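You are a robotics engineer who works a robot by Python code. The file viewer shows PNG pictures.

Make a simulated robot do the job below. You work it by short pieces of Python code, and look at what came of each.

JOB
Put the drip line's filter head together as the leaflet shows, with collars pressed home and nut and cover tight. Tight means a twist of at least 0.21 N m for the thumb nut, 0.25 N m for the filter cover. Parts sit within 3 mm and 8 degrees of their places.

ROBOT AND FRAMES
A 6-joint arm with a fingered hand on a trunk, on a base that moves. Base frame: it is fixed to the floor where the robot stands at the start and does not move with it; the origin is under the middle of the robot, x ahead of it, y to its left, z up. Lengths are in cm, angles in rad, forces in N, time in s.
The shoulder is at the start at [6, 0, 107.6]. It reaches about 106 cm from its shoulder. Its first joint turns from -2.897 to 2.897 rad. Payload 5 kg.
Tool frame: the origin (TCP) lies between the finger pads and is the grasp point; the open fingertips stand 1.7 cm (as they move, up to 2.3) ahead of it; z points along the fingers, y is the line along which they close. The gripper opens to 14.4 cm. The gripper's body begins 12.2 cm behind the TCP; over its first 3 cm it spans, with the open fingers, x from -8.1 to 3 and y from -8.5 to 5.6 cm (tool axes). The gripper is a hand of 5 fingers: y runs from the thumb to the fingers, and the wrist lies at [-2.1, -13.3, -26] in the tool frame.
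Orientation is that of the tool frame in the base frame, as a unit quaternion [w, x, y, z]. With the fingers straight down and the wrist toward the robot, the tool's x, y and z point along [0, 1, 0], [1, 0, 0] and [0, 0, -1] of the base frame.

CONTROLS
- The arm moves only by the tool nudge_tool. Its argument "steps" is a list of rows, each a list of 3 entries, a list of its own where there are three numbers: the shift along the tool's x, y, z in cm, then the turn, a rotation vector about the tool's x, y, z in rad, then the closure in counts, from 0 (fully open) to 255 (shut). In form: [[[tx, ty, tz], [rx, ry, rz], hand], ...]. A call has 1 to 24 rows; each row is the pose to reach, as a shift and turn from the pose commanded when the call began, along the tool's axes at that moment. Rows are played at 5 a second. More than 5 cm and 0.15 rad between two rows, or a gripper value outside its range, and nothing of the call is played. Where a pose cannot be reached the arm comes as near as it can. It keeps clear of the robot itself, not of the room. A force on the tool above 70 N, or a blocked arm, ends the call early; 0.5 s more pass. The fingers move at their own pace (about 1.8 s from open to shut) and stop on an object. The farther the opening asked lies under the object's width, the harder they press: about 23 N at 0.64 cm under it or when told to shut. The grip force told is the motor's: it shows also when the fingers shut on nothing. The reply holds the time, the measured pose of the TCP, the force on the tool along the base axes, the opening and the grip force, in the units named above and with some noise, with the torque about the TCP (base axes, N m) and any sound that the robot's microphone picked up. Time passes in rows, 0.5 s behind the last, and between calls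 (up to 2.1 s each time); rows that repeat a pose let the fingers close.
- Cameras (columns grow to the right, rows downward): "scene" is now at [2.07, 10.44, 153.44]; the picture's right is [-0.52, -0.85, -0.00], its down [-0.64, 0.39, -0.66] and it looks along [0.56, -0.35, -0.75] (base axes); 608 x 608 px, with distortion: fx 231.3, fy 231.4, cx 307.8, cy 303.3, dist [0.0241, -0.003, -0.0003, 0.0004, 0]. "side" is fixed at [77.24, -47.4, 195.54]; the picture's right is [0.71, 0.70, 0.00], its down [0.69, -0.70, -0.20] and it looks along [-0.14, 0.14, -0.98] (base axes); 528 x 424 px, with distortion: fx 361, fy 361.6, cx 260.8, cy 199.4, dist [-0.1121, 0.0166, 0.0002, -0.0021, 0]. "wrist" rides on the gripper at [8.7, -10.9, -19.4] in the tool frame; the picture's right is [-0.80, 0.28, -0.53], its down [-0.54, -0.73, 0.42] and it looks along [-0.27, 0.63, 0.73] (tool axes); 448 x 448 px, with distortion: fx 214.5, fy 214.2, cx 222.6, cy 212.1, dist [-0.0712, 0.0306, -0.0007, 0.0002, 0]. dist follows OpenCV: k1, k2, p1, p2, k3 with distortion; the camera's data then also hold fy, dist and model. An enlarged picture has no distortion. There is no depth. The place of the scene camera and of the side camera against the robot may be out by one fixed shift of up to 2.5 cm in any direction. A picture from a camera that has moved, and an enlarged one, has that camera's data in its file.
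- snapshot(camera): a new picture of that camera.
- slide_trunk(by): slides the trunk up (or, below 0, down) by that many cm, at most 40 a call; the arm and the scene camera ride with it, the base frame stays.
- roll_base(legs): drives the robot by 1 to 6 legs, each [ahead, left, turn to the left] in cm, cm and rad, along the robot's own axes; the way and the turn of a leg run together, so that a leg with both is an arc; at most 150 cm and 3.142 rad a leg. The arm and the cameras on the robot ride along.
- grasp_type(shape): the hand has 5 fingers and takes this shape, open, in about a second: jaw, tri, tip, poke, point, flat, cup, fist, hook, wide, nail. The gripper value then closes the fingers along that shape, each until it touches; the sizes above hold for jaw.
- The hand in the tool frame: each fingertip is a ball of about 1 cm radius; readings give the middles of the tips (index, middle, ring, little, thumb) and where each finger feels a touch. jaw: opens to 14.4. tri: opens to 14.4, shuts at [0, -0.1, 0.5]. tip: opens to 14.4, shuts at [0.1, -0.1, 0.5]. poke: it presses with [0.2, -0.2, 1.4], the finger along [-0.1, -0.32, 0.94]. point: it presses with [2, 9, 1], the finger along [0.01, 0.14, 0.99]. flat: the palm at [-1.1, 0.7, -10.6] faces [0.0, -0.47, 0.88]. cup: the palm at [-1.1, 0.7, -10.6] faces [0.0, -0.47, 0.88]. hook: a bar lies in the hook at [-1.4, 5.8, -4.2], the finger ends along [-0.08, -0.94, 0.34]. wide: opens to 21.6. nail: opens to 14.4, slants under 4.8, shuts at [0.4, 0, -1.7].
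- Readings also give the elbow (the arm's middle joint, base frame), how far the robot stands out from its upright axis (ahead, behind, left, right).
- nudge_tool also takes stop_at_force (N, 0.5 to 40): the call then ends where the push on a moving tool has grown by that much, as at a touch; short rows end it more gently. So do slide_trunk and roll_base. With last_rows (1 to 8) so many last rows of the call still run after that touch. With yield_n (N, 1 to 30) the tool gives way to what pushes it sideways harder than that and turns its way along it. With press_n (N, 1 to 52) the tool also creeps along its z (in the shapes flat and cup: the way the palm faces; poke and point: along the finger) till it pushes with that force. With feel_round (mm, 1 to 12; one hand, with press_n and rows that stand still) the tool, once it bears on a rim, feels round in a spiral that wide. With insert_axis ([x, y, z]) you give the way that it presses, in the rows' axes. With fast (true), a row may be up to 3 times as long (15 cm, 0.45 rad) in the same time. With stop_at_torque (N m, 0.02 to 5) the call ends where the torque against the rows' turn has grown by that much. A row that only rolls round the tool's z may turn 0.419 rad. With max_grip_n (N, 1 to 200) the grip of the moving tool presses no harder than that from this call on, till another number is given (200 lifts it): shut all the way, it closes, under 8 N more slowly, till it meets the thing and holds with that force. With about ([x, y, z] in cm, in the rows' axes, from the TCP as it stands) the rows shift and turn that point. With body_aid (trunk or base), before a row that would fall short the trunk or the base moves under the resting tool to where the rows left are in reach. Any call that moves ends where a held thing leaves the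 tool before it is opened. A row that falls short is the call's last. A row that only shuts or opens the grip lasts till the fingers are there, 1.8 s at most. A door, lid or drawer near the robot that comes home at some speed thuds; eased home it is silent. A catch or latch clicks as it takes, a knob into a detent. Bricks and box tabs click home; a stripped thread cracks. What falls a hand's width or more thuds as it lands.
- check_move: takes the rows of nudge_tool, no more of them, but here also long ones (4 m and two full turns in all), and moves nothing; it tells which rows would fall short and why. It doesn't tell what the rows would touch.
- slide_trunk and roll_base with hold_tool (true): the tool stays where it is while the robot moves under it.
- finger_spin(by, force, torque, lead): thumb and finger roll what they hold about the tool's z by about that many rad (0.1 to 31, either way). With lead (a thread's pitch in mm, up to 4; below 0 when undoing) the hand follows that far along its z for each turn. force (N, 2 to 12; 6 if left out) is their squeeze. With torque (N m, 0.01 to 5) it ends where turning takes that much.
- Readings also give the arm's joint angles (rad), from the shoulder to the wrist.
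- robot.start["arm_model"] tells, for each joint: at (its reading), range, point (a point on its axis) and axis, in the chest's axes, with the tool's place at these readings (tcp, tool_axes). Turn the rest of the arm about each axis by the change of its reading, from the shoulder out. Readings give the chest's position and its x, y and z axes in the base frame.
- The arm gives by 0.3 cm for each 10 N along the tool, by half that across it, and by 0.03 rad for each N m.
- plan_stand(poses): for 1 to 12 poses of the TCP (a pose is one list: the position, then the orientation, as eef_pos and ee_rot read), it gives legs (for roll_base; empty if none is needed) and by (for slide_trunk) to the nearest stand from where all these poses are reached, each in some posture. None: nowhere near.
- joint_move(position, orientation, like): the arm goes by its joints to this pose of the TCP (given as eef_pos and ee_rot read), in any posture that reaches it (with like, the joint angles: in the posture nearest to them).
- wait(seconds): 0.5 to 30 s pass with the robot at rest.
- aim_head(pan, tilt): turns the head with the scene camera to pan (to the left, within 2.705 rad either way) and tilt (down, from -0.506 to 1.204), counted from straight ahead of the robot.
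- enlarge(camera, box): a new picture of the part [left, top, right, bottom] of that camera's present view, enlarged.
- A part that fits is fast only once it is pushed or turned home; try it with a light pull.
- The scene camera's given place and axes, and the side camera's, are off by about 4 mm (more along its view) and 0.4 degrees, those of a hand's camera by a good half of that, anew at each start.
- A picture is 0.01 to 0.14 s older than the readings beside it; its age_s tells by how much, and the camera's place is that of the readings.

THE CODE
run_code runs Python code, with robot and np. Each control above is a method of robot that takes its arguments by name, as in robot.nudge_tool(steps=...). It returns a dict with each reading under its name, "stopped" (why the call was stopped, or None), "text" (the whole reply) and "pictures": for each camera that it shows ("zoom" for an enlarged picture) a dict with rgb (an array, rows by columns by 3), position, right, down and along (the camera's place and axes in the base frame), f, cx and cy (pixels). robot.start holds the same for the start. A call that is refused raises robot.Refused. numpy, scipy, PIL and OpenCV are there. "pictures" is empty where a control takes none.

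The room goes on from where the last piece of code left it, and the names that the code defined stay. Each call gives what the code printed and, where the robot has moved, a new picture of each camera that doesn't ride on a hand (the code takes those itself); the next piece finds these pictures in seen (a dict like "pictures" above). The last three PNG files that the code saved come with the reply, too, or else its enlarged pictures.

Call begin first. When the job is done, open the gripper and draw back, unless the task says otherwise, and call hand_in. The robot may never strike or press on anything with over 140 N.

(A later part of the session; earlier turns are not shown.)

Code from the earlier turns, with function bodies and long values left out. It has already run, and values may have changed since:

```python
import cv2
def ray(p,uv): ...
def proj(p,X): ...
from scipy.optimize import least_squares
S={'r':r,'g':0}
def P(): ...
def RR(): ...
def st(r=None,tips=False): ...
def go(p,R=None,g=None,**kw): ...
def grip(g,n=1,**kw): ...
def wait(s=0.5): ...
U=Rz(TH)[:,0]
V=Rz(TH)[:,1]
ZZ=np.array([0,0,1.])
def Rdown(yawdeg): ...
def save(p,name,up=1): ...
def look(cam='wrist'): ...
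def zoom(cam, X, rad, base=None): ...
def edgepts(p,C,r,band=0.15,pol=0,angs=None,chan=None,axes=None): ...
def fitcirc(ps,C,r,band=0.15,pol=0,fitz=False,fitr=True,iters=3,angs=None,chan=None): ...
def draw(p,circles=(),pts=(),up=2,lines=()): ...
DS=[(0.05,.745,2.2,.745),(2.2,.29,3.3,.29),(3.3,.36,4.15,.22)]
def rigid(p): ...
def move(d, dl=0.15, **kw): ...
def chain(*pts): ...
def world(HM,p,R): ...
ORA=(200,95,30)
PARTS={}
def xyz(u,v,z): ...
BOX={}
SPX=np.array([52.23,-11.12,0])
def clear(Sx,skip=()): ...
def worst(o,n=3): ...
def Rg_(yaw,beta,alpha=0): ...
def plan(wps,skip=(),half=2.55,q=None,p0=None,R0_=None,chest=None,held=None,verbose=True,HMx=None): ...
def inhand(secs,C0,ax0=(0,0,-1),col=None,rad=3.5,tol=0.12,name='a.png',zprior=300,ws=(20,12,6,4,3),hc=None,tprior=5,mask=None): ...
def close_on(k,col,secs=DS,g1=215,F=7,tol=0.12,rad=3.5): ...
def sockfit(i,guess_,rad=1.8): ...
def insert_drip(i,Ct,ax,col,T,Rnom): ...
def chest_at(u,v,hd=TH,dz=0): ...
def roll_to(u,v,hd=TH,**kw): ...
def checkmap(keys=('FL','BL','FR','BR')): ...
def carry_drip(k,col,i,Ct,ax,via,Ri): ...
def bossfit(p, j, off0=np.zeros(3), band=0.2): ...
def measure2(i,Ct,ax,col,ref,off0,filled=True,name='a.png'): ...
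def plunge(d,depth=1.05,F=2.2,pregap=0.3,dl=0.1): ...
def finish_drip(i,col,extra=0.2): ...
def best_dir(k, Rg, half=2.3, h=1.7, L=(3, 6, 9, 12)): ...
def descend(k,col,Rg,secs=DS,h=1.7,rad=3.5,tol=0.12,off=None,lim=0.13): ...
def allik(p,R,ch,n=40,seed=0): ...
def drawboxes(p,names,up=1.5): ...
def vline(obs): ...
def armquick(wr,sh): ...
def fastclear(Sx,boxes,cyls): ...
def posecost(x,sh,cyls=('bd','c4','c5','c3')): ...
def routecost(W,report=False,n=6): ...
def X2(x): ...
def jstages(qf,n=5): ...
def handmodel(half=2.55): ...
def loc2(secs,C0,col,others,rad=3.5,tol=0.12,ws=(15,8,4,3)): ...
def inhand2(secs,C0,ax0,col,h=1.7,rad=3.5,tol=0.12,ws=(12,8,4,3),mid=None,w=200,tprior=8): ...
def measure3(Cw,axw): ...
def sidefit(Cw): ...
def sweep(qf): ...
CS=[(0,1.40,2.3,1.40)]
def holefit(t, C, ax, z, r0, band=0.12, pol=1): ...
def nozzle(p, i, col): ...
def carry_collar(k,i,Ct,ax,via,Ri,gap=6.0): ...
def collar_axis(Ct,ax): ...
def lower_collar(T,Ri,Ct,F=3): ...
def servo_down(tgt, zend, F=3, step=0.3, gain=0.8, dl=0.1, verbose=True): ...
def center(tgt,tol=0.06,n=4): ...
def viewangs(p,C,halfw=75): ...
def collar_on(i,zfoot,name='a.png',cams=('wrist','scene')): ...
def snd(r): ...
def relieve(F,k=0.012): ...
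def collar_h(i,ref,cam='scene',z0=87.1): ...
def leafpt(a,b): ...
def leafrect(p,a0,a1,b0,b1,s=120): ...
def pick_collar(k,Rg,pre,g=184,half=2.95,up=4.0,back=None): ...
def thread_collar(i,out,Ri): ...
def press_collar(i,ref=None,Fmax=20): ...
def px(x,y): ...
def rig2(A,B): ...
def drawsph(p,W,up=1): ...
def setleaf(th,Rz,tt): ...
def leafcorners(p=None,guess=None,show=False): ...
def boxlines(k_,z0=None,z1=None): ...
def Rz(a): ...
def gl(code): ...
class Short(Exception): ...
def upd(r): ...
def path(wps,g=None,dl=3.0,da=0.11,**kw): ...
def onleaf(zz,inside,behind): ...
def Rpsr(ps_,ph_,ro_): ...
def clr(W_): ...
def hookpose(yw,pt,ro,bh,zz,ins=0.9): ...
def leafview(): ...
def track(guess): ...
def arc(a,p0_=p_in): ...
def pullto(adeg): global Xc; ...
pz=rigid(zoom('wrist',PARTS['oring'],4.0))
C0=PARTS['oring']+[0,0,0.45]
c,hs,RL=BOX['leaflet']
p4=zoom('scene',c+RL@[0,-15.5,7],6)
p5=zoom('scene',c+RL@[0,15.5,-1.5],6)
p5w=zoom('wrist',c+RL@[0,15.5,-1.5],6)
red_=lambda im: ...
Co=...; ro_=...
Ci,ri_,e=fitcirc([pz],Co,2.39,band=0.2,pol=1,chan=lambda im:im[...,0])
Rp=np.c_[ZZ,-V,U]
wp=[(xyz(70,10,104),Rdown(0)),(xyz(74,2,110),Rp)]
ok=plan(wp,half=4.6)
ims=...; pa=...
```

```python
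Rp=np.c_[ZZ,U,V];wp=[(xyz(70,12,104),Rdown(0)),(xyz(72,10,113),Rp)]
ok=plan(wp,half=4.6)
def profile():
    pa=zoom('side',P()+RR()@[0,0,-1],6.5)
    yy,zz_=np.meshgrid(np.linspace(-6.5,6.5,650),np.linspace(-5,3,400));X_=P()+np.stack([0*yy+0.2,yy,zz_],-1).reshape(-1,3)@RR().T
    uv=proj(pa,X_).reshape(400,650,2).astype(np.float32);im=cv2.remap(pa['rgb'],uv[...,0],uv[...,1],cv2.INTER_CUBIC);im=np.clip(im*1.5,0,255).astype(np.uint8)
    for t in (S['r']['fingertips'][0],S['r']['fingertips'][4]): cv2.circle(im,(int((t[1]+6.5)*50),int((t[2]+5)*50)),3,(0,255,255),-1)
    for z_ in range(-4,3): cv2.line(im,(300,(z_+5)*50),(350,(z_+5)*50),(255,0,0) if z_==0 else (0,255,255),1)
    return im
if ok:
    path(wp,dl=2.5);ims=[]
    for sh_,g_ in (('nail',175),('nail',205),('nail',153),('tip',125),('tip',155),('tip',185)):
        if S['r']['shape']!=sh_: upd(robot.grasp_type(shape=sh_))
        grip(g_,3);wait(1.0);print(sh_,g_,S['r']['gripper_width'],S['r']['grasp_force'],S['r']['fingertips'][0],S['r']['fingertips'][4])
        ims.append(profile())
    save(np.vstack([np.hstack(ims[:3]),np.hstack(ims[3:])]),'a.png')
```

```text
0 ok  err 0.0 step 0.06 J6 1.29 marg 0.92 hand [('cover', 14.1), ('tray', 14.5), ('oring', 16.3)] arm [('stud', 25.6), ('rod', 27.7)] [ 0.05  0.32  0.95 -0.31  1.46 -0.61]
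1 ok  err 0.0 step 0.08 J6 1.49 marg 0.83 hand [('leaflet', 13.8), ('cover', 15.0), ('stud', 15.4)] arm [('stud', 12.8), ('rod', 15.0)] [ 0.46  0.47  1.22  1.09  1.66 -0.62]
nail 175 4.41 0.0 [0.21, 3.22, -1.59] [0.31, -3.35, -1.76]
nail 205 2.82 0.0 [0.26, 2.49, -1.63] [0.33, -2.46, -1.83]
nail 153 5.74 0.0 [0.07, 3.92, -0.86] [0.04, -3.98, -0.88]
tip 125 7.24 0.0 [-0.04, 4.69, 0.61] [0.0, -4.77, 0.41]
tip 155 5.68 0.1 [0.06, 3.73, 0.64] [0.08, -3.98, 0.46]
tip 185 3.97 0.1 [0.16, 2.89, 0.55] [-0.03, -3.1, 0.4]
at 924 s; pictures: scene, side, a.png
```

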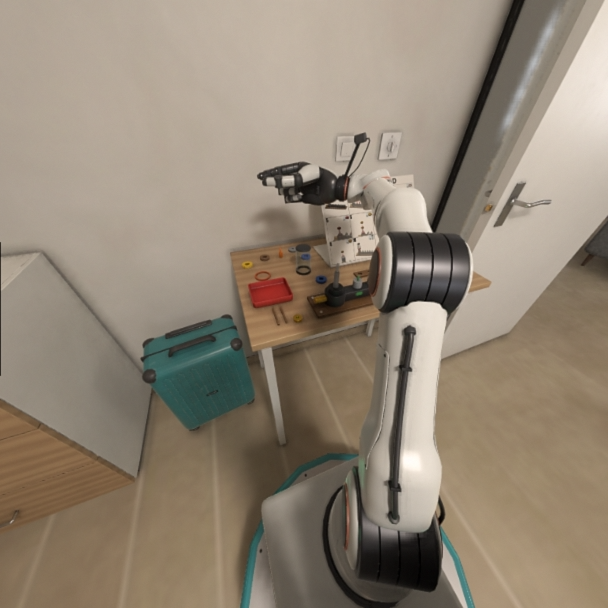

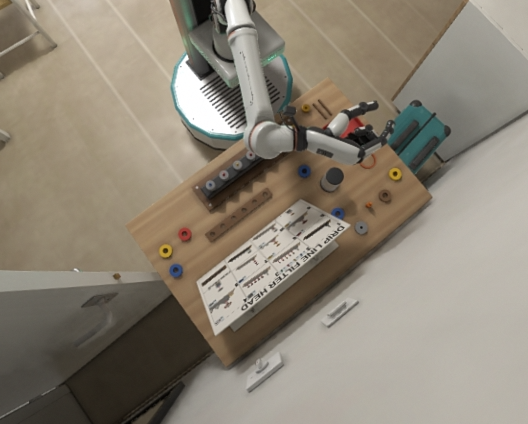

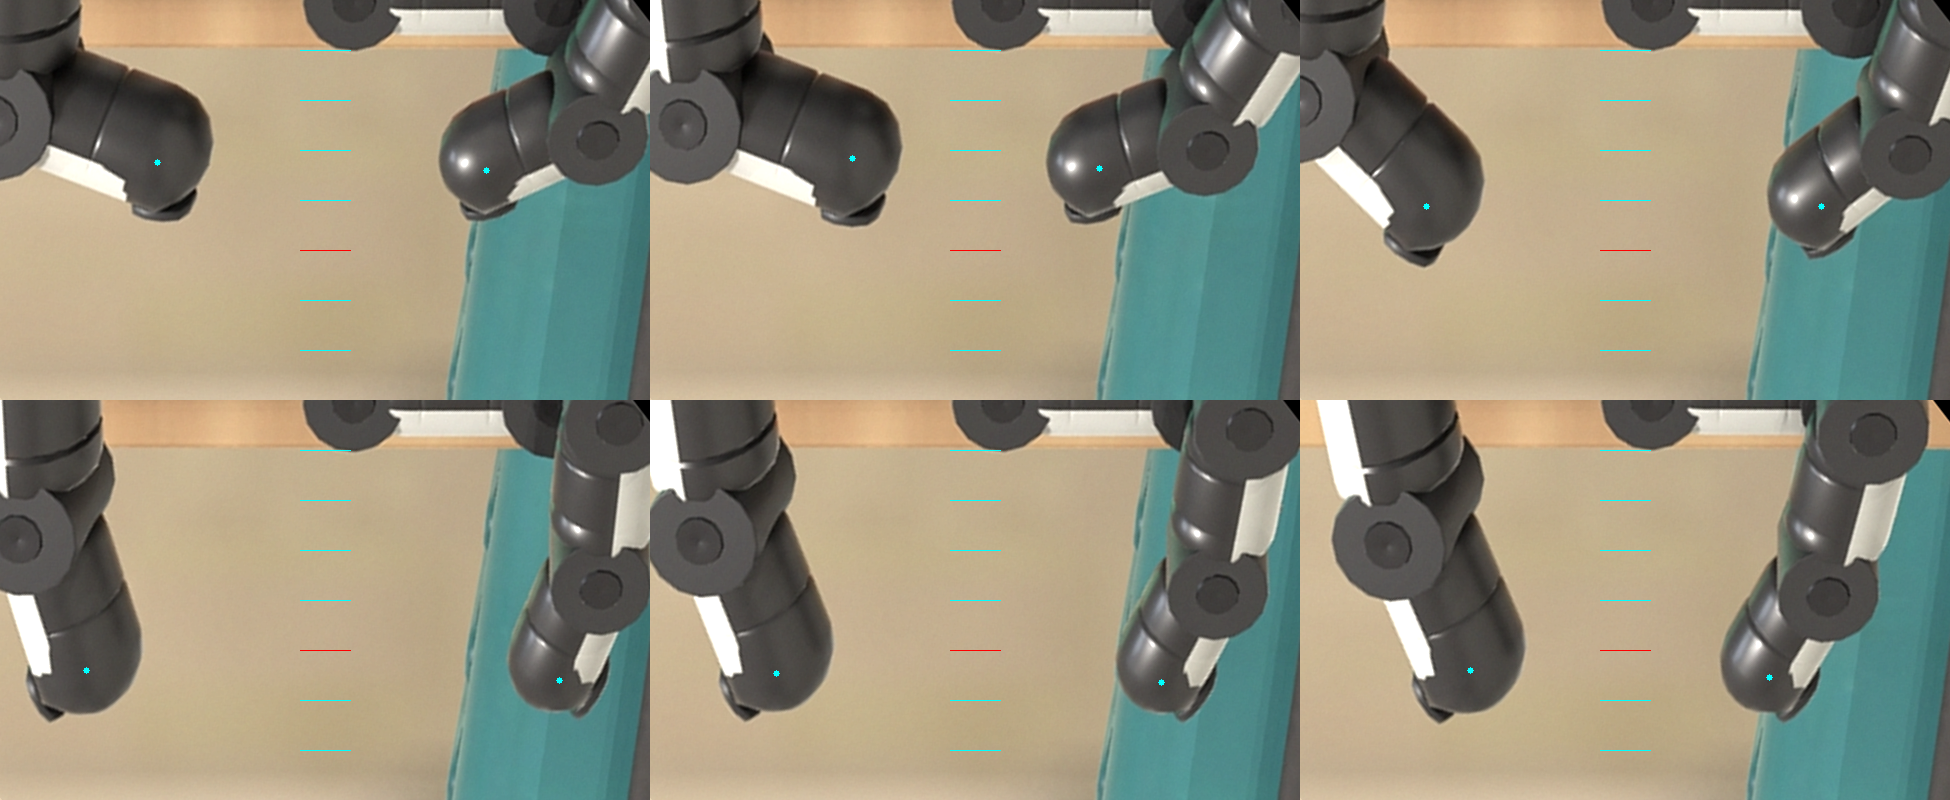

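```python
upd(robot.grasp_type(shape='nail'));ims=[]
def profile2():
    pa=zoom('side',P()+RR()@[0,0,-1],5.5)
    yy,zz_=np.meshgrid(np.linspace(-6,6,960),np.linspace(-3,1,320));X_=P()+np.stack([0*yy+0.2,yy,zz_-0.3],-1).reshape(-1,3)@RR().T
    uv=proj(pa,X_).reshape(320,960,2).astype(np.float32);im=cv2.remap(pa['rgb'],uv[...,0],uv[...,1],cv2.INTER_CUBIC);im=np.clip(im*1.5,0,255).astype(np.uint8)
    for t in (S['r']['fingertips'][0],S['r']['fingertips'][4]): cv2.circle(im,(int((t[1]+6)*80),int((t[2]+3)*80)),3,(0,255,255),-1)
    for y_ in (-2.9,2.9): cv2.line(im,(int((y_+6)*80),200),(int((y_+6)*80),320),(255,0,0),1)
    cv2.line(im,(400,240),(560,240),(255,0,0),1);return im
for g_ in (156,160,163,166,169,172):
    grip(185,2);grip(g_,3);wait(1.0);print(g_,S['r']['gripper_width'],S['r']['grasp_force'],S['r']['fingertips'][0],S['r']['fingertips'][4])
    ims.append(profile2())
save(np.vstack([np.hstack(ims[i:i+2]) for i in (0,2,4)]),'a.png')
```

```text
156 5.55 0.1 [0.09, 3.79, -0.9] [0.07, -3.9, -0.93]
160 5.38 0.0 [0.17, 3.71, -1.1] [0.14, -3.79, -1.28]
163 5.16 0.1 [0.04, 3.54, -1.26] [0.23, -3.71, -1.46]
166 4.98 0.0 [0.2, 3.54, -1.49] [0.12, -3.59, -1.6]
169 4.41 0.1 [0.19, 3.42, -1.6] [0.19, -3.46, -1.77]
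172 4.37 0.1 [0.18, 3.41, -1.66] [0.16, -3.46, -1.85]
at 950 s; pictures: scene, side, a.png
```

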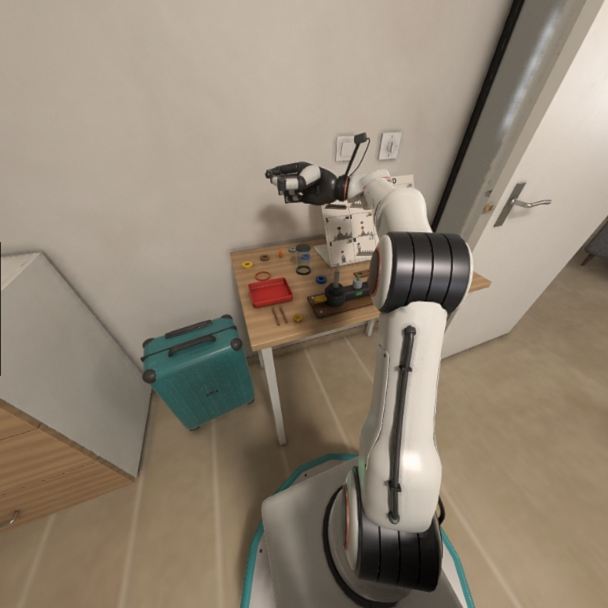

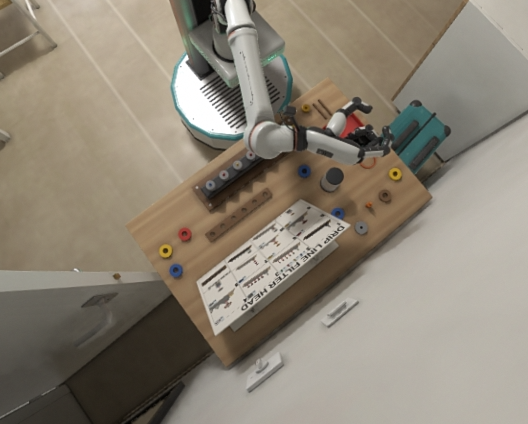

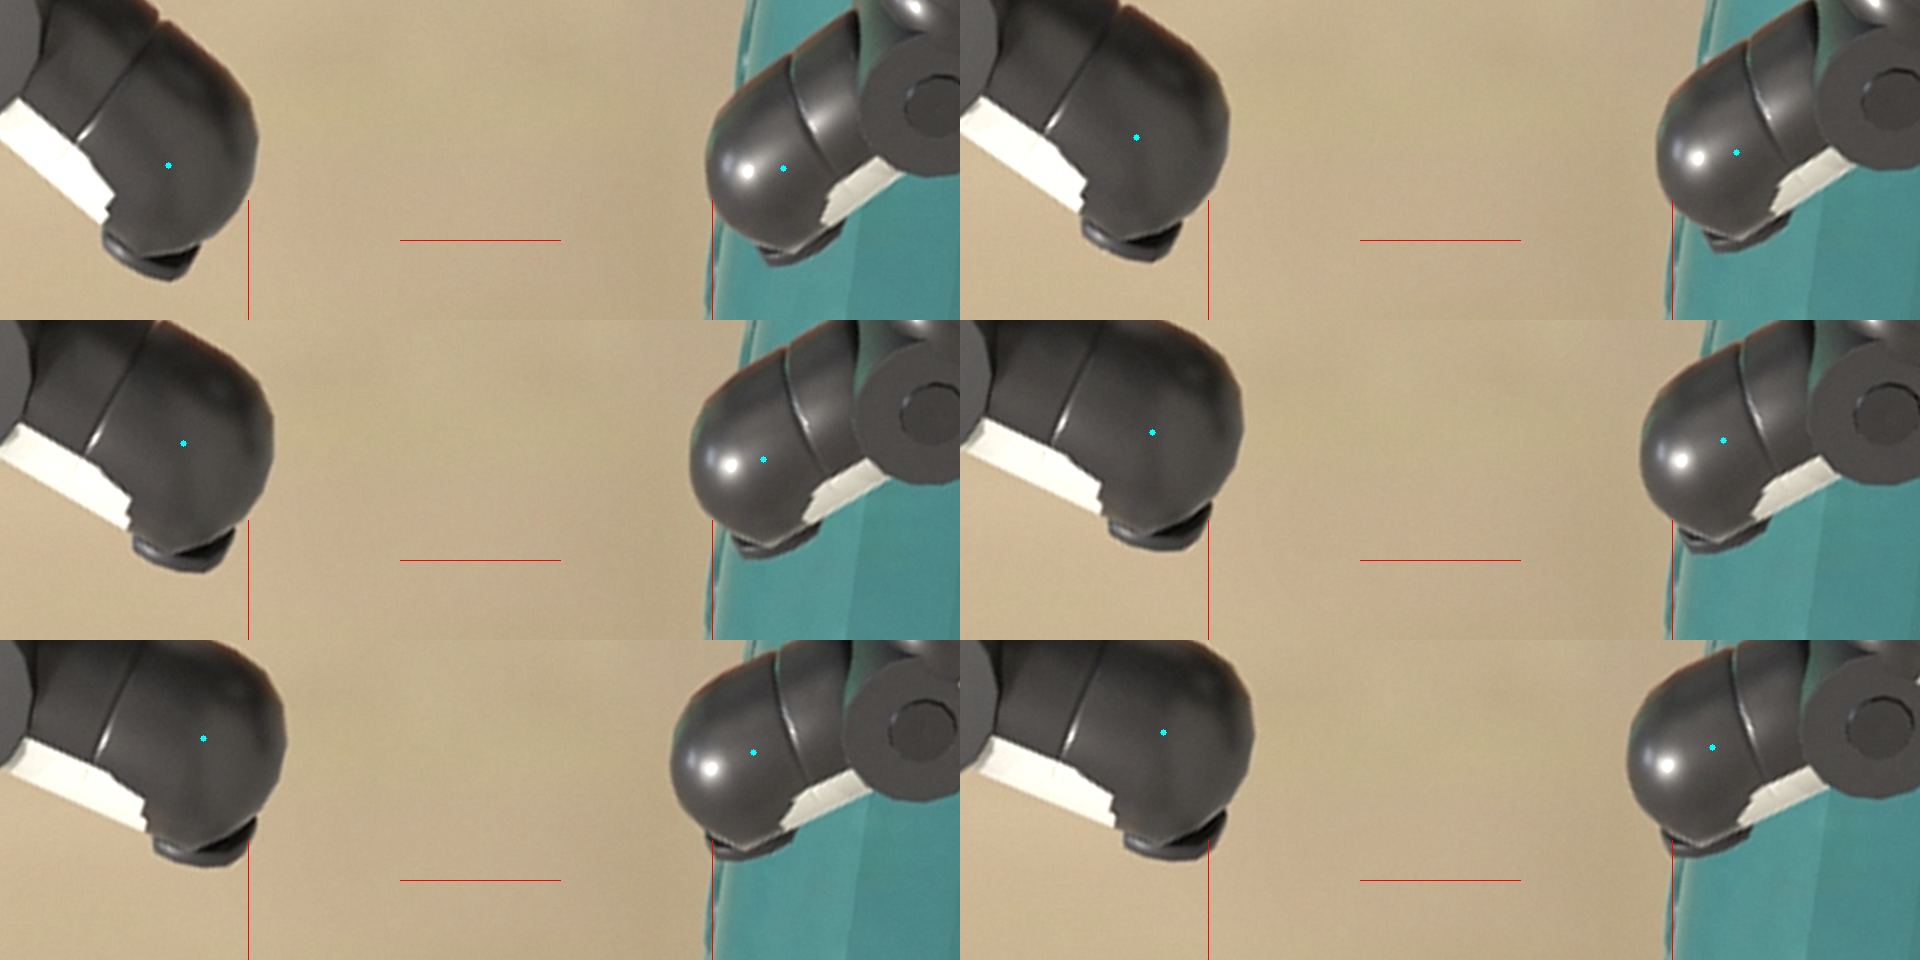

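```python
def nailmodel(half=3.4,dz=0):
    H0,ni,nt=handmodel(2.55)
    idx=chain((0.25,half,-1.6+dz,1.0),(0.3,half+2.25,-2.25+dz/2,1.1),(0.6,half+3.5,-5,1.3),(0.9,4.2,-9.3,1.5))
    th_=chain((0.25,-half,-1.75+dz,1.15),(0.2,-half-3.3,-2.6+dz/2,1.2),(0.5,-half-2.6,-6,1.6),(0.9,-4.8,-9,2.4),(0.8,-3.8,-12,2.0))
    return np.vstack([np.array(idx+th_),H0[ni+nt:]])
NOFF=np.array([0.2,0.0,-0.2])
def ntcp(C,R,h=0.0,off=NOFF): return np.array(C)+[0,0,h]-R@off
PARTS['oring']=np.array([77.55,4.09,80.02])
Rg=Rg_(47.5,8,0);tg=ntcp(PARTS['oring'],Rg);HN=nailmodel(3.75,0.4)
print(worst(clear(world(HN,tg+[0,0,0.4],Rg),skip=('oring',)),6))
grip(160,2)
wp=[(xyz(68,12,106),Rdown(10))]
if plan(wp,HMx=HN): path(wp,dl=2.5)
r=roll_to(5,11)
wp=[(tg+[0,0,14],Rg),(tg+[0,0,4],Rg),(tg+[0,0,0.5],Rg)]
print(plan(wp,HMx=HN,skip=('oring','table')))
Ts=np.r_[SPX[:2],86.0];tp=ntcp(Ts,Rg)
plan([(tg+[0,0,18],Rg),(tp+[0,0,12],Rg),(tp,Rg)],HMx=nailmodel(3.55),skip=('oring',),q=S['plan_q'],p0=tg,R0_=Rg)
print(worst(clear(world(nailmodel(3.55),tp,Rg)),8))
```

```text
[('table', 0.4), ('tray', 1.5), ('y1', 2.9), ('brown', 3.7), ('cover', 5.2), ('orange', 6.9)]
0 ok  err 0.0 step 0.07 J6 1.57 marg 0.75 hand [('leaflet', 13.9), ('cover', 15.9), ('stud', 16.7)] arm [('stud', 14.1), ('rod', 16.3)] [ 0.1   0.31  0.91 -0.22  1.57 -0.85]
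[5.99, 9.74, -0.127] [ 4.669 10.438  0.   ] None [6.12, 9.72, 81.89]
0 ok  err 0.0 step 0.09 J6 1.56 marg 0.74 hand [('cover', 8.1), ('tray', 12.2), ('table', 14.0)] arm [('stud', 15.3), ('leaflet', 15.3)] [ 0.17  0.62  0.77  0.03  1.89 -1.63]
1 ok  err 0.0 step 0.09 J6 1.59 marg 0.82 hand [('tray', 3.3), ('table', 4.0), ('y1', 5.1)] arm [('leaflet', 11.0), ('stud', 11.5)] [ 0.17  0.57  1.1   0.19  1.59 -1.67]
2 BAD err 0.0 step 0.04 J6 1.51 marg 1.11 hand [('table', 0.5), ('tray', 1.5), ('y1', 3.0)] arm [('cover', 9.1), ('stud', 9.6)] [ 0.17  0.57  1.18  0.23  1.51 -1.69]
False
0 ok  err 0.0 step 0.15 J6 1.54 marg 0.49 hand [('tray', 2.1), ('table', 2.4), ('y1', 3.9)] arm [('leaflet', 10.2), ('stud', 10.4)] [ 0.17  0.71  0.52 -0.06  2.08 -1.64]
1 ok  err 0.0 step 0.15 J6 1.98 marg 0.63 hand [('stud', 4.0), ('rod', 6.4), ('d0n', 10.6)] arm [('stud', 15.7), ('rod', 17.4)] [ 0.64  0.13  1.37 -0.11  2.18 -2.23]
2 BAD err 0.0 step 0.06 J6 1.84 marg 0.74 hand [('rod', 0.3), ('boss', 0.4), ('stud', 0.7)] arm [('stud', 15.1), ('d1n', 15.9)] [ 0.64  0.12  1.67  0.07  1.84 -2.22]
[('rod', 0.3), ('boss', 0.4), ('stud', 0.7), ('head', 1.2), ('k0', 1.6), ('bar', 1.9), ('d0n', 2.3), ('d0', 2.4)]
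at 956 s; pictures: scene, side
```

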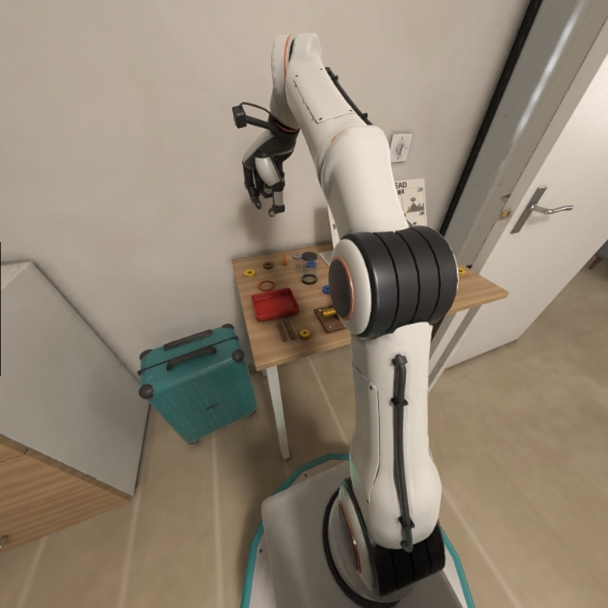

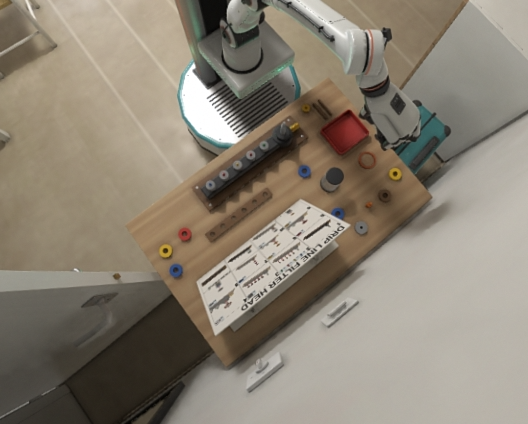

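```python
redn=lambda im:(im[...,0]-im[...,1])/(im[...,0]+im[...,1]+1)*255
RS=[(0,2.9,0.45,2.9)]
def ringloc(C0,name='a.png'):
    pz=rigid(zoom('wrist',C0+[0,0,0.3],4.6));C=np.array(C0)+[0,0,0.45]
    C,_,e=fitcirc([pz],C,2.41,band=0.35,pol=1,chan=lambda im:im[...,0],fitr=False,iters=4)
    C2,r2,e2=fitcirc([pz],C,2.41,band=0.15,pol=1,chan=lambda im:im[...,0],fitr=True)
    print('ring',C,'free r %.3f'%r2,round(e,3));S['im']=draw(dict(pz,rgb=np.clip(pz['rgb']*1.4,0,255).astype(np.uint8)),[(C,2.41),(C,2.9)],up=2)
    if name: save(S['im'],name)
    return C-[0,0,0.45]
path([(tg+[0,0,14],Rg),(tg+[0,0,4],Rg)],dl=1.8);wait(.5);st(tips=True)
Cn=ringloc(PARTS['oring'])
```

```text
t 960.0 p [77.78, 3.94, 83.86] q [-0.067, 0.363, 0.929, 0.024] F [-0.11, 0.06, 0.26] T [0.0, -0.01, -0.01] w 5.35 gf 0.0 stop None
    tips [[0.1, 3.72, -1.11], [-1.33, -0.54, -6.67], [-3.64, -1.02, -7.93], [-5.1, -1.18, -8.83], [0.02, -3.86, -1.2]] J [0.171, 0.578, 0.0, 1.087, 0.176, 1.597, -1.662]
ring [77.508  4.148 80.47 ] free r 2.415 0.006
at 960 s; pictures: scene, side, a.png
```

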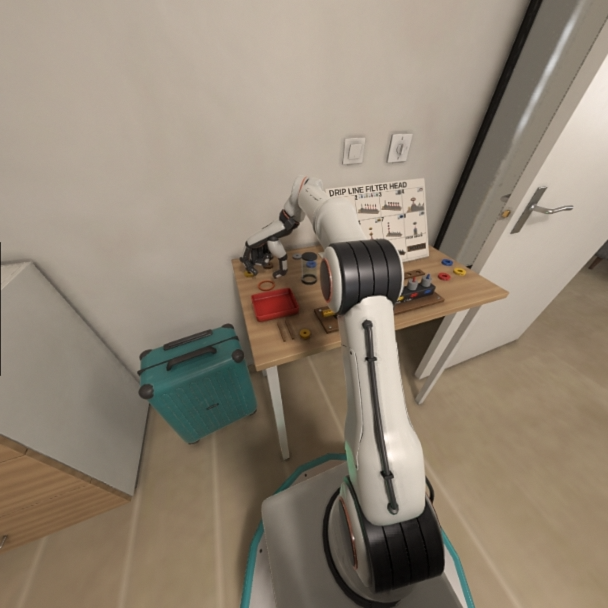

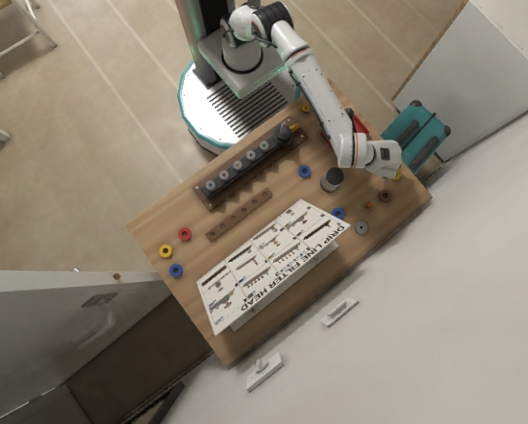

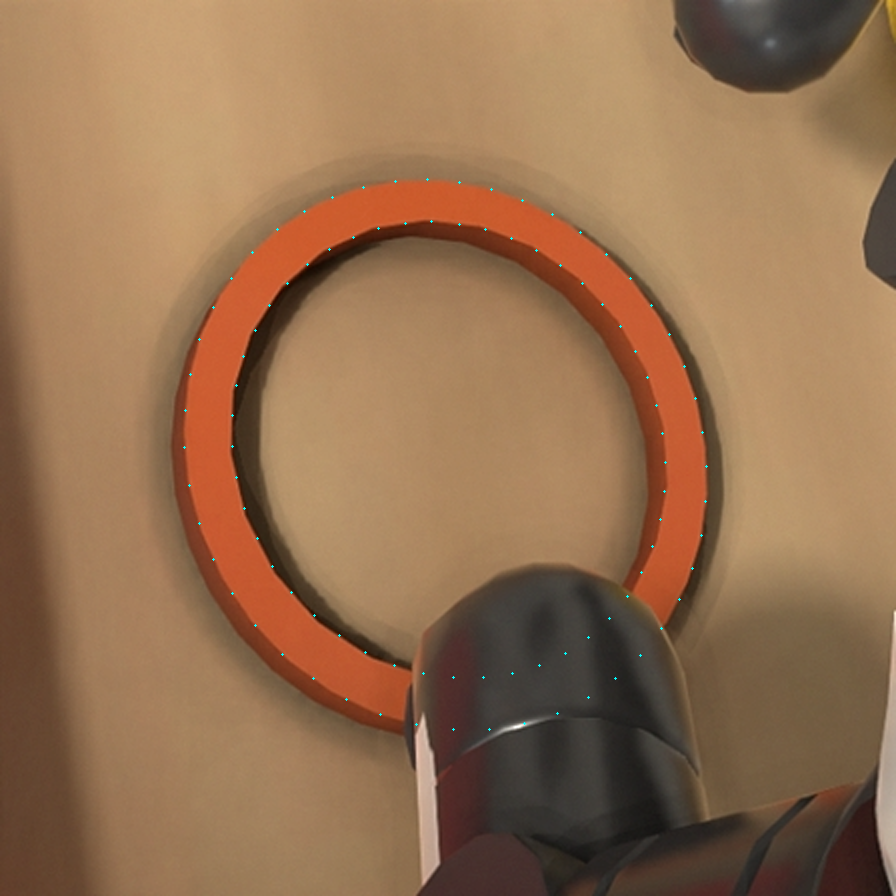

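```python
PARTS['oring']=Cn;off160=np.array([0.17,0.0,0.2]);tg=ntcp(Cn,Rg,0,off160)
r=go(tg+[0,0,0.9],Rg,dl=0.5,stop_at_force=3);wait(.5);print(r['stopped'])
Cn=ringloc(Cn,None);tg=ntcp(Cn,RR(),0,off160);print('centre',center(tg,tol=0.06));wait(.5);print(tg)
s_=servo_down(tg,tg[2]-0.4,F=2.5,step=0.25);wait(.5);st(tips=True)
Cn2=ringloc(Cn,None);print('ring in tool',RR().T@(Cn2-P()));im0=S['im']
pb=zoom('scene',Cn+[0,0,1],6);save(np.hstack([im0,cv2.resize(np.clip(pb['rgb']*1.4,0,255).astype(np.uint8),(896,896))]),'a.png')
```

```text
None
ring [77.42   4.026 80.47 ] free r 2.416 0.005
centre [-0.034 -0.003]
[77.564  3.893 80.195]
   z 80.95 xy [0.11 0.06] F [-0.2, 0.2, 0.3] 
   z 80.63 xy [ 0.03 -0.09] F [0.4, 0.5, -0.9] 
   z 80.27 xy [-0.   -0.06] F [0.8, 0.8, -0.7] 
   z 80.17 xy [ 0.04 -0.07] F [0.2, -0.7, 1.7] 
   z 80.13 xy [-0.01 -0.06] F [0.4, -0.3, -0.1] STOP
t 968.3 p [77.55, 3.82, 80.13] q [-0.064, 0.362, 0.93, 0.027] F [0.39, 0.15, 0.22] T [-0.01, 0.01, -0.01] w 5.37 gf 0.0 stop None
    tips [[0.1, 3.72, -1.11], [-1.33, -0.54, -6.67], [-3.64, -1.02, -7.93], [-5.1, -1.18, -8.83], [0.1, -3.86, -1.24]] J [0.173, 0.567, 0.0, 1.194, 0.241, 1.494, -1.691]
ring [77.52   3.926 80.47 ] free r 2.414 0.005
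ring in tool [0.078 0.057 0.122]
at 968 s; pictures: scene, side, a.png
```

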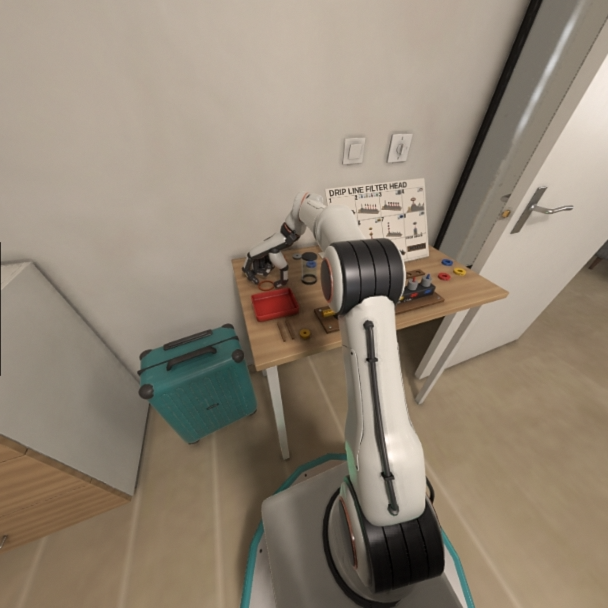

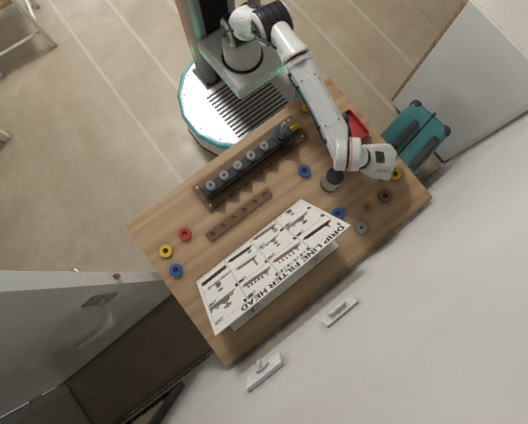

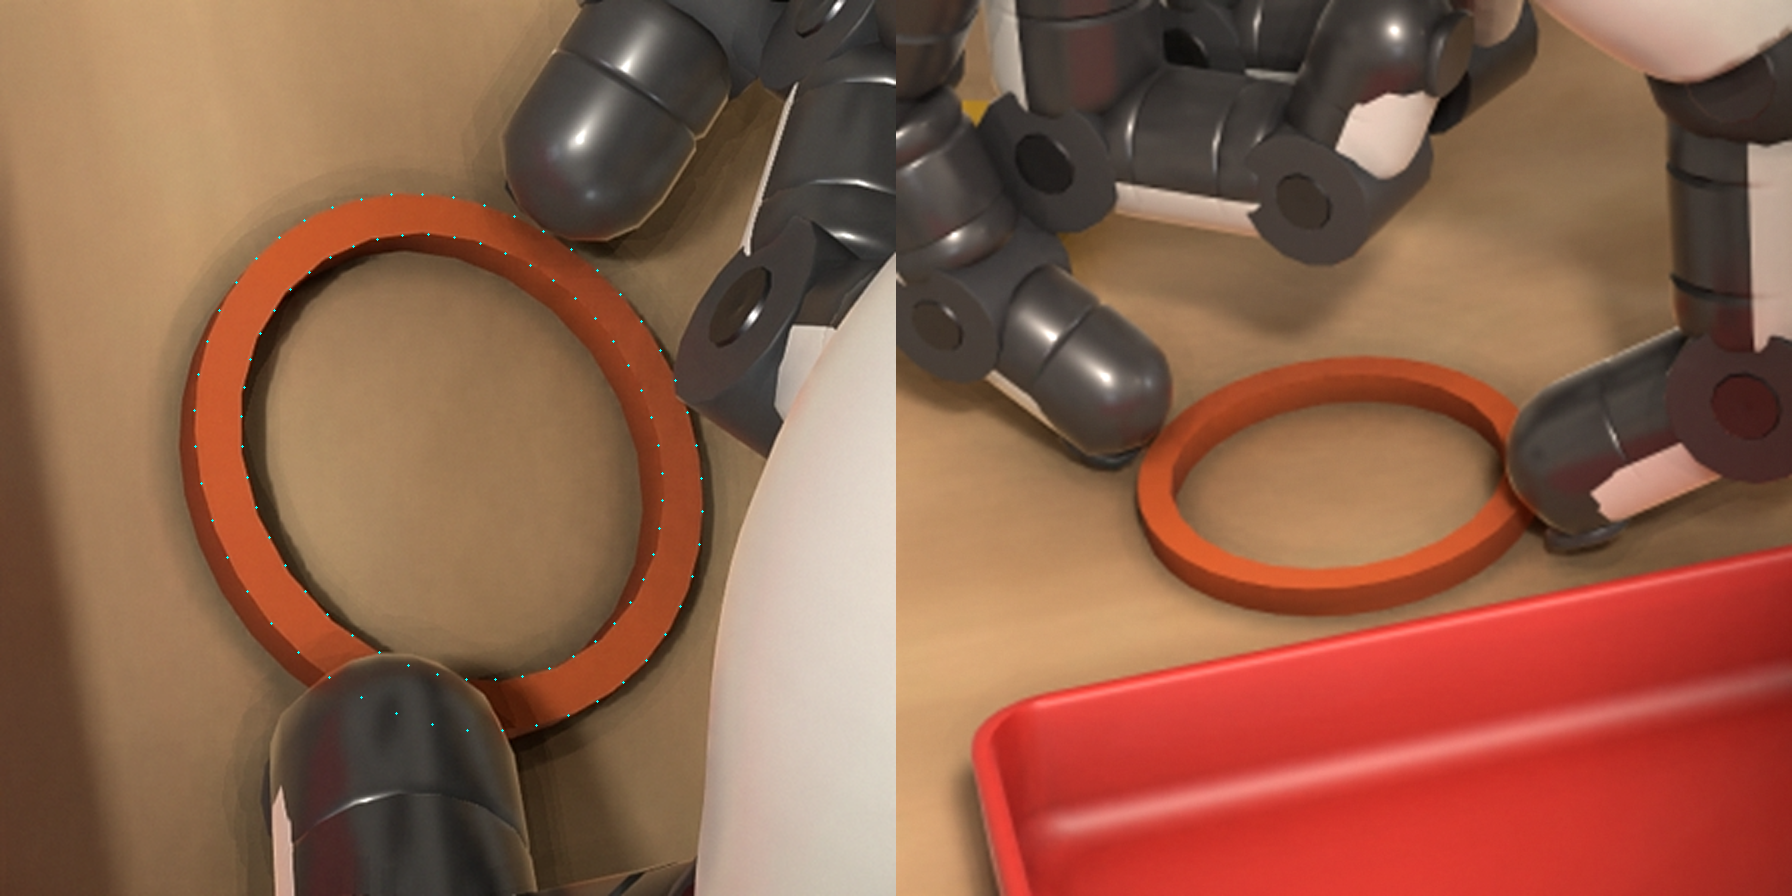

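```python
for i in range(4):
    move([0,0,-0.1],dl=0.1);F=wait(.5)['mean force'];print(P(),F,S['r'].get('touch'),S['r']['fingertips'][0],S['r']['fingertips'][4])
    if F[2]>5: break
r=grip(255,8,max_grip_n=6);wait(.5);st(tips=True)
def views(X,rad=4.6,name='a.png',gain=1.4):
    pz=zoom('wrist',X,rad);pb=zoom('scene',X,rad*1.2)
    save(np.hstack([cv2.resize(np.clip(p_['rgb']*gain,0,255).astype(np.uint8),(900,900),interpolation=cv2.INTER_CUBIC) for p_ in (pz,pb)]),name)
views(Cn+[0,0,0.6])
```

```text
[77.52  3.93 80.14] [0.0, -0.27, 1.53] [None, None, None, None, [-0.52, -3.31, 0.05]] [0.1, 3.72, -1.11] [0.1, -3.86, -1.24]
[77.53  3.89 80.14] [-0.59, -0.76, 4.76] [None, None, None, None, [-0.41, -3.33, 0.16]] [0.1, 3.72, -1.11] [0.14, -3.74, -1.19]
[77.5   3.91 80.09] [-1.44, -1.03, 5.45] [None, None, None, None, [-0.41, -3.29, -0.04]] [0.1, 3.72, -1.11] [0.13, -3.78, -1.3]
t 973.7 p [77.6, 4.03, 79.74] q [-0.063, 0.363, 0.929, 0.027] F [0.11, 0.08, 0.21] T [0.0, 0.01, -0.01] w 4.75 gf 5.9 stop None
    {'touch': [[-0.54, 2.66, -0.67], None, None, None, [-0.31, -2.92, -0.49]]}
    tips [[0.15, 3.27, -1.61], [-1.2, -0.26, -8.34], [-3.51, -0.65, -9.36], [-5.26, -0.86, -10.04], [0.12, -3.61, -1.57]] J [0.173, 0.571, 0.0, 1.199, 0.246, 1.485, -1.693]
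at 974 s; pictures: scene, side, a.png
```

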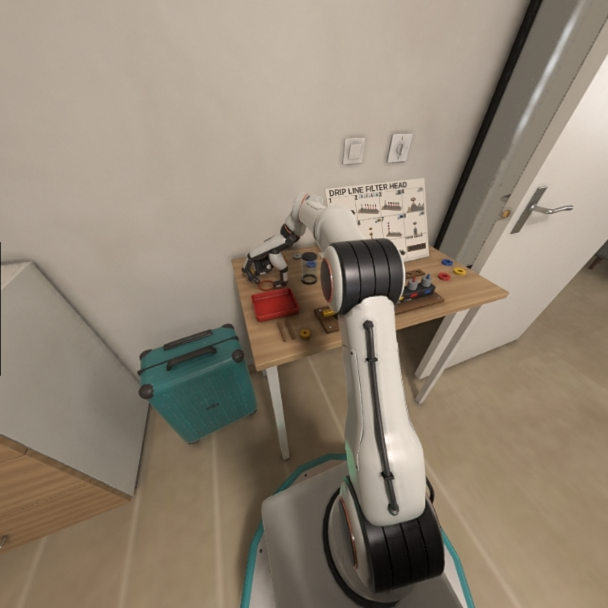

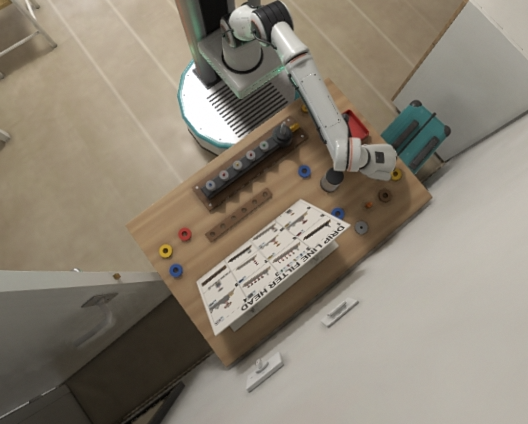

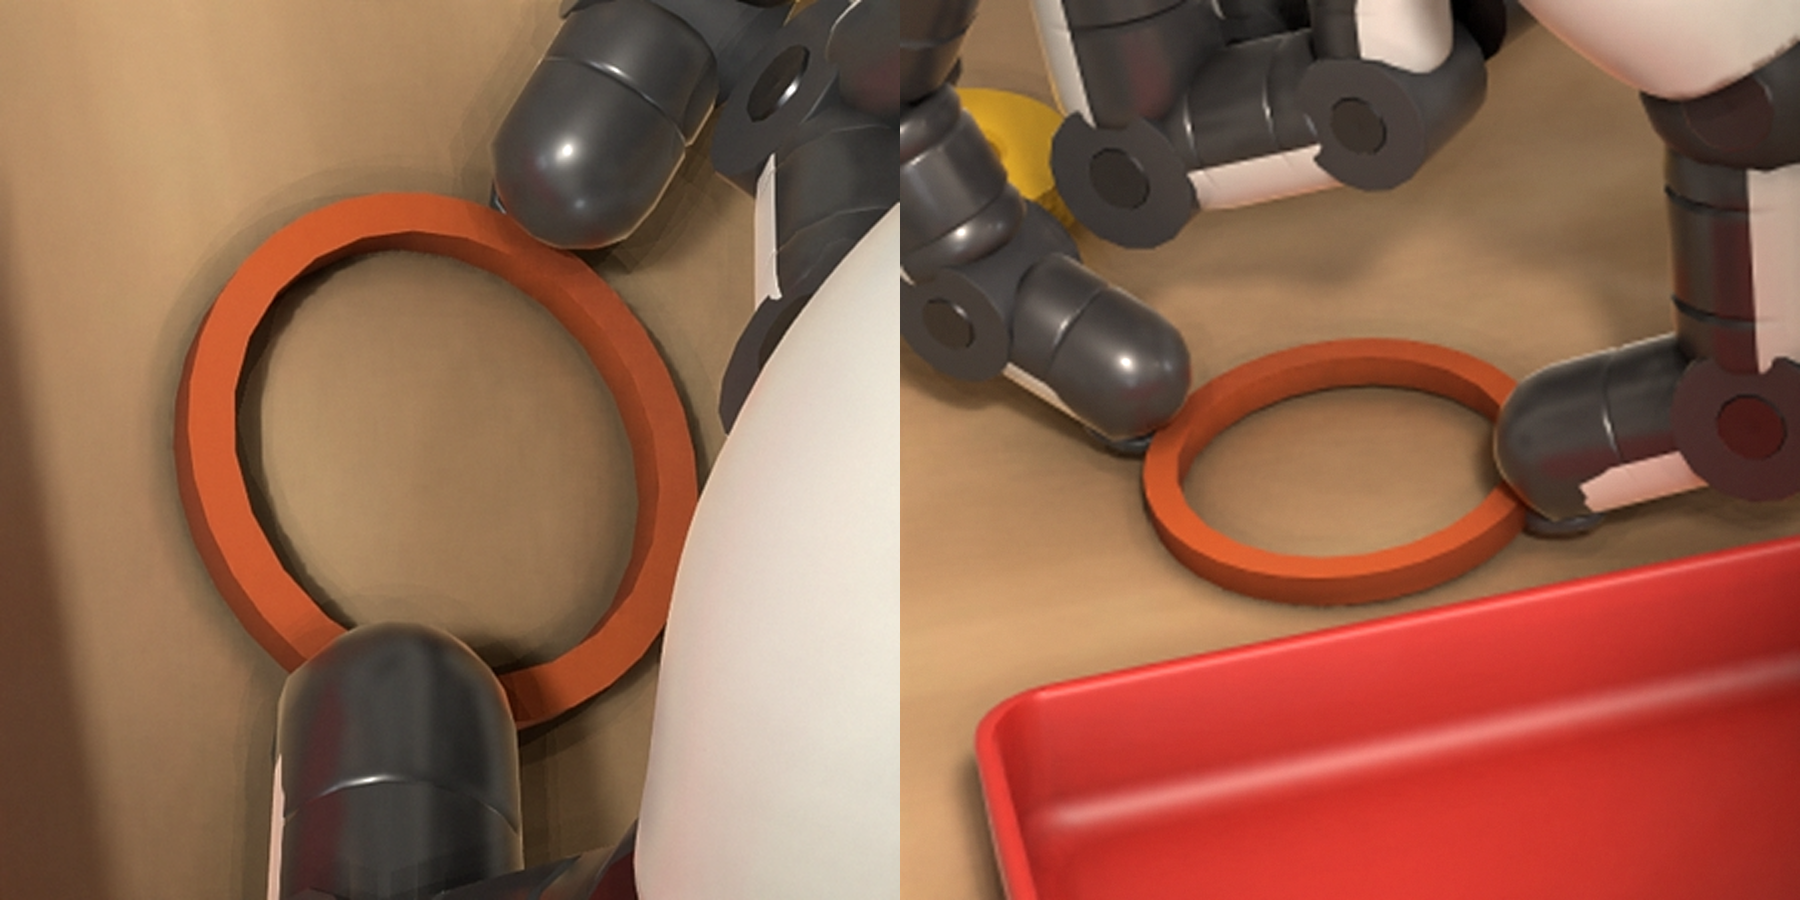

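```python
def circ3(t,C,ax,r,band=0.15,pol=0,chan=None,angs=None,iters=4,wt=0.3,extra=()):
    # fit a circle of known radius in 3D (centre and axis) to one picture
    C=np.array(C,float);ax=np.array(ax,float)/np.linalg.norm(ax);C0=C.copy();ax0=ax.copy()
    for it in range(iters):
        e1=np.cross([0,1.,0],ax);e1/=np.linalg.norm(e1);e2=np.cross(ax,e1)
        specs=[(0,r,pol,chan,angs)]+list(extra)
        E=[edgepts(t,C+ax*h_,r_,band if it<iters-1 else min(band,0.08),p_,a_,c_,axes=(e1,e2)) for h_,r_,p_,c_,a_ in specs]
        RY=[np.array([ray(t,u)[1] for u in e]) for e in E];o=np.array(t['position'])
        def f(x):
            a=ax+x[3]*e1+x[4]*e2;a/=np.linalg.norm(a);out=[]
            for (h_,r_,*_),D_ in zip(specs,RY):
                c_=x[:3]+a*h_;X=o+D_*(((c_-o)@a)/(D_@a))[:,None];out.append(np.linalg.norm(X-c_,axis=1)-r_)
            return np.concatenate(out+[(x[:3]-C0)*0.02*wt,(a-ax0)*0.1*wt])
        s=least_squares(f,np.r_[C,0,0],loss='cauchy',f_scale=0.015);C=s.x[:3];ax=ax+s.x[3]*e1+s.x[4]*e2;ax/=np.linalg.norm(ax)
    return C,ax,float(np.median(np.abs(f(s.x))))
def draw3(t,circs,up=2,gain=1.4):
    im=cv2.resize(np.clip(t['rgb']*gain,0,255).astype(np.uint8),None,fx=up,fy=up,interpolation=cv2.INTER_CUBIC);a=np.linspace(0,2*np.pi,60,endpoint=False)
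    for C,ax,r in circs:
        e1=np.cross([0,1.,0],ax);e1/=np.linalg.norm(e1);e2=np.cross(ax,e1)
        for u in (proj(t,C+r*(np.outer(np.cos(a),e1)+np.outer(np.sin(a),e2)))+.5)*up-.5: cv2.circle(im,(int(round(u[0])),int(round(u[1]))),1,(0,255,255),-1)
    return im
def toolpic(Ct,rad):
    p=zoom('wrist',P()+RR()@Ct,rad);t=dict(p['tool']);t['rgb']=p['rgb'];S['lastp']=rigid(p);return t
def ringhand(Ct,ax):
    t=toolpic(Ct,4.6);Ct,ax,e=circ3(t,Ct,ax,2.414,band=0.25,pol=1,chan=lambda im:im[...,0])
    S['im']=draw3(t,[(Ct,ax,2.414),(Ct,ax,2.9),(Ct-ax*0.45,ax,2.9)]);print('ring top in tool',Ct,ax,'tilt %.1f'%np.degrees(np.arccos((RR()@ax)[2])),round(e,4));return Ct,ax
Rt_,axr=ringhand(RR().T@(Cn+[0,0,0.45]-P()),RR().T@ZZ)
move([0,0,1.0],dl=0.25);wait(2);st(tips=True);Rt_,axr=ringhand(Rt_,axr);wait(4);st(tips=True);Rt_,axr=ringhand(Rt_,axr)
pb=zoom('scene',P(),5.5);save(np.hstack([S['im'],cv2.resize(np.clip(pb['rgb']*1.4,0,255).astype(np.uint8),(896,896))]),'a.png')
```

```text
ring top in tool [ 0.206 -0.034 -0.736] [ 0.154  0.006 -0.988] tilt 1.0 0.0055
t 976.8 p [77.64, 4.08, 80.76] q [-0.063, 0.363, 0.929, 0.027] F [0.02, 0.11, 0.12] T [-0.01, 0.02, 0.05] w 4.75 gf 5.5 stop None
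    {'touch': [[-0.41, 2.66, -0.67], None, None, None, [-0.25, -2.91, -0.53]]}
    tips [[0.15, 3.27, -1.61], [-1.2, -0.26, -8.34], [-3.51, -0.65, -9.36], [-5.26, -0.86, -10.04], [0.12, -3.61, -1.57]] J [0.171, 0.567, 0.0, 1.178, 0.232, 1.508, -1.686]
ring top in tool [ 0.21  -0.037 -0.747] [ 0.158  0.006 -0.987] tilt 1.2 0.0055
t 980.8 p [77.64, 4.07, 80.75] q [-0.063, 0.363, 0.929, 0.027] F [-0.08, -0.07, -0.15] T [0.01, -0.01, 0.0] w 4.75 gf 5.8 stop None
    {'touch': [[-0.52, 2.6, -0.75], None, None, None, [-0.25, -2.93, -0.49]]}
    tips [[0.15, 3.27, -1.61], [-1.2, -0.26, -8.34], [-3.51, -0.65, -9.36], [-5.26, -0.86, -10.04], [0.12, -3.61, -1.57]] J [0.171, 0.567, 0.0, 1.178, 0.232, 1.508, -1.686]
ring top in tool [ 0.212 -0.04  -0.752] [ 0.161  0.007 -0.987] tilt 1.4 0.0059
at 981 s; pictures: scene, side, a.png
```

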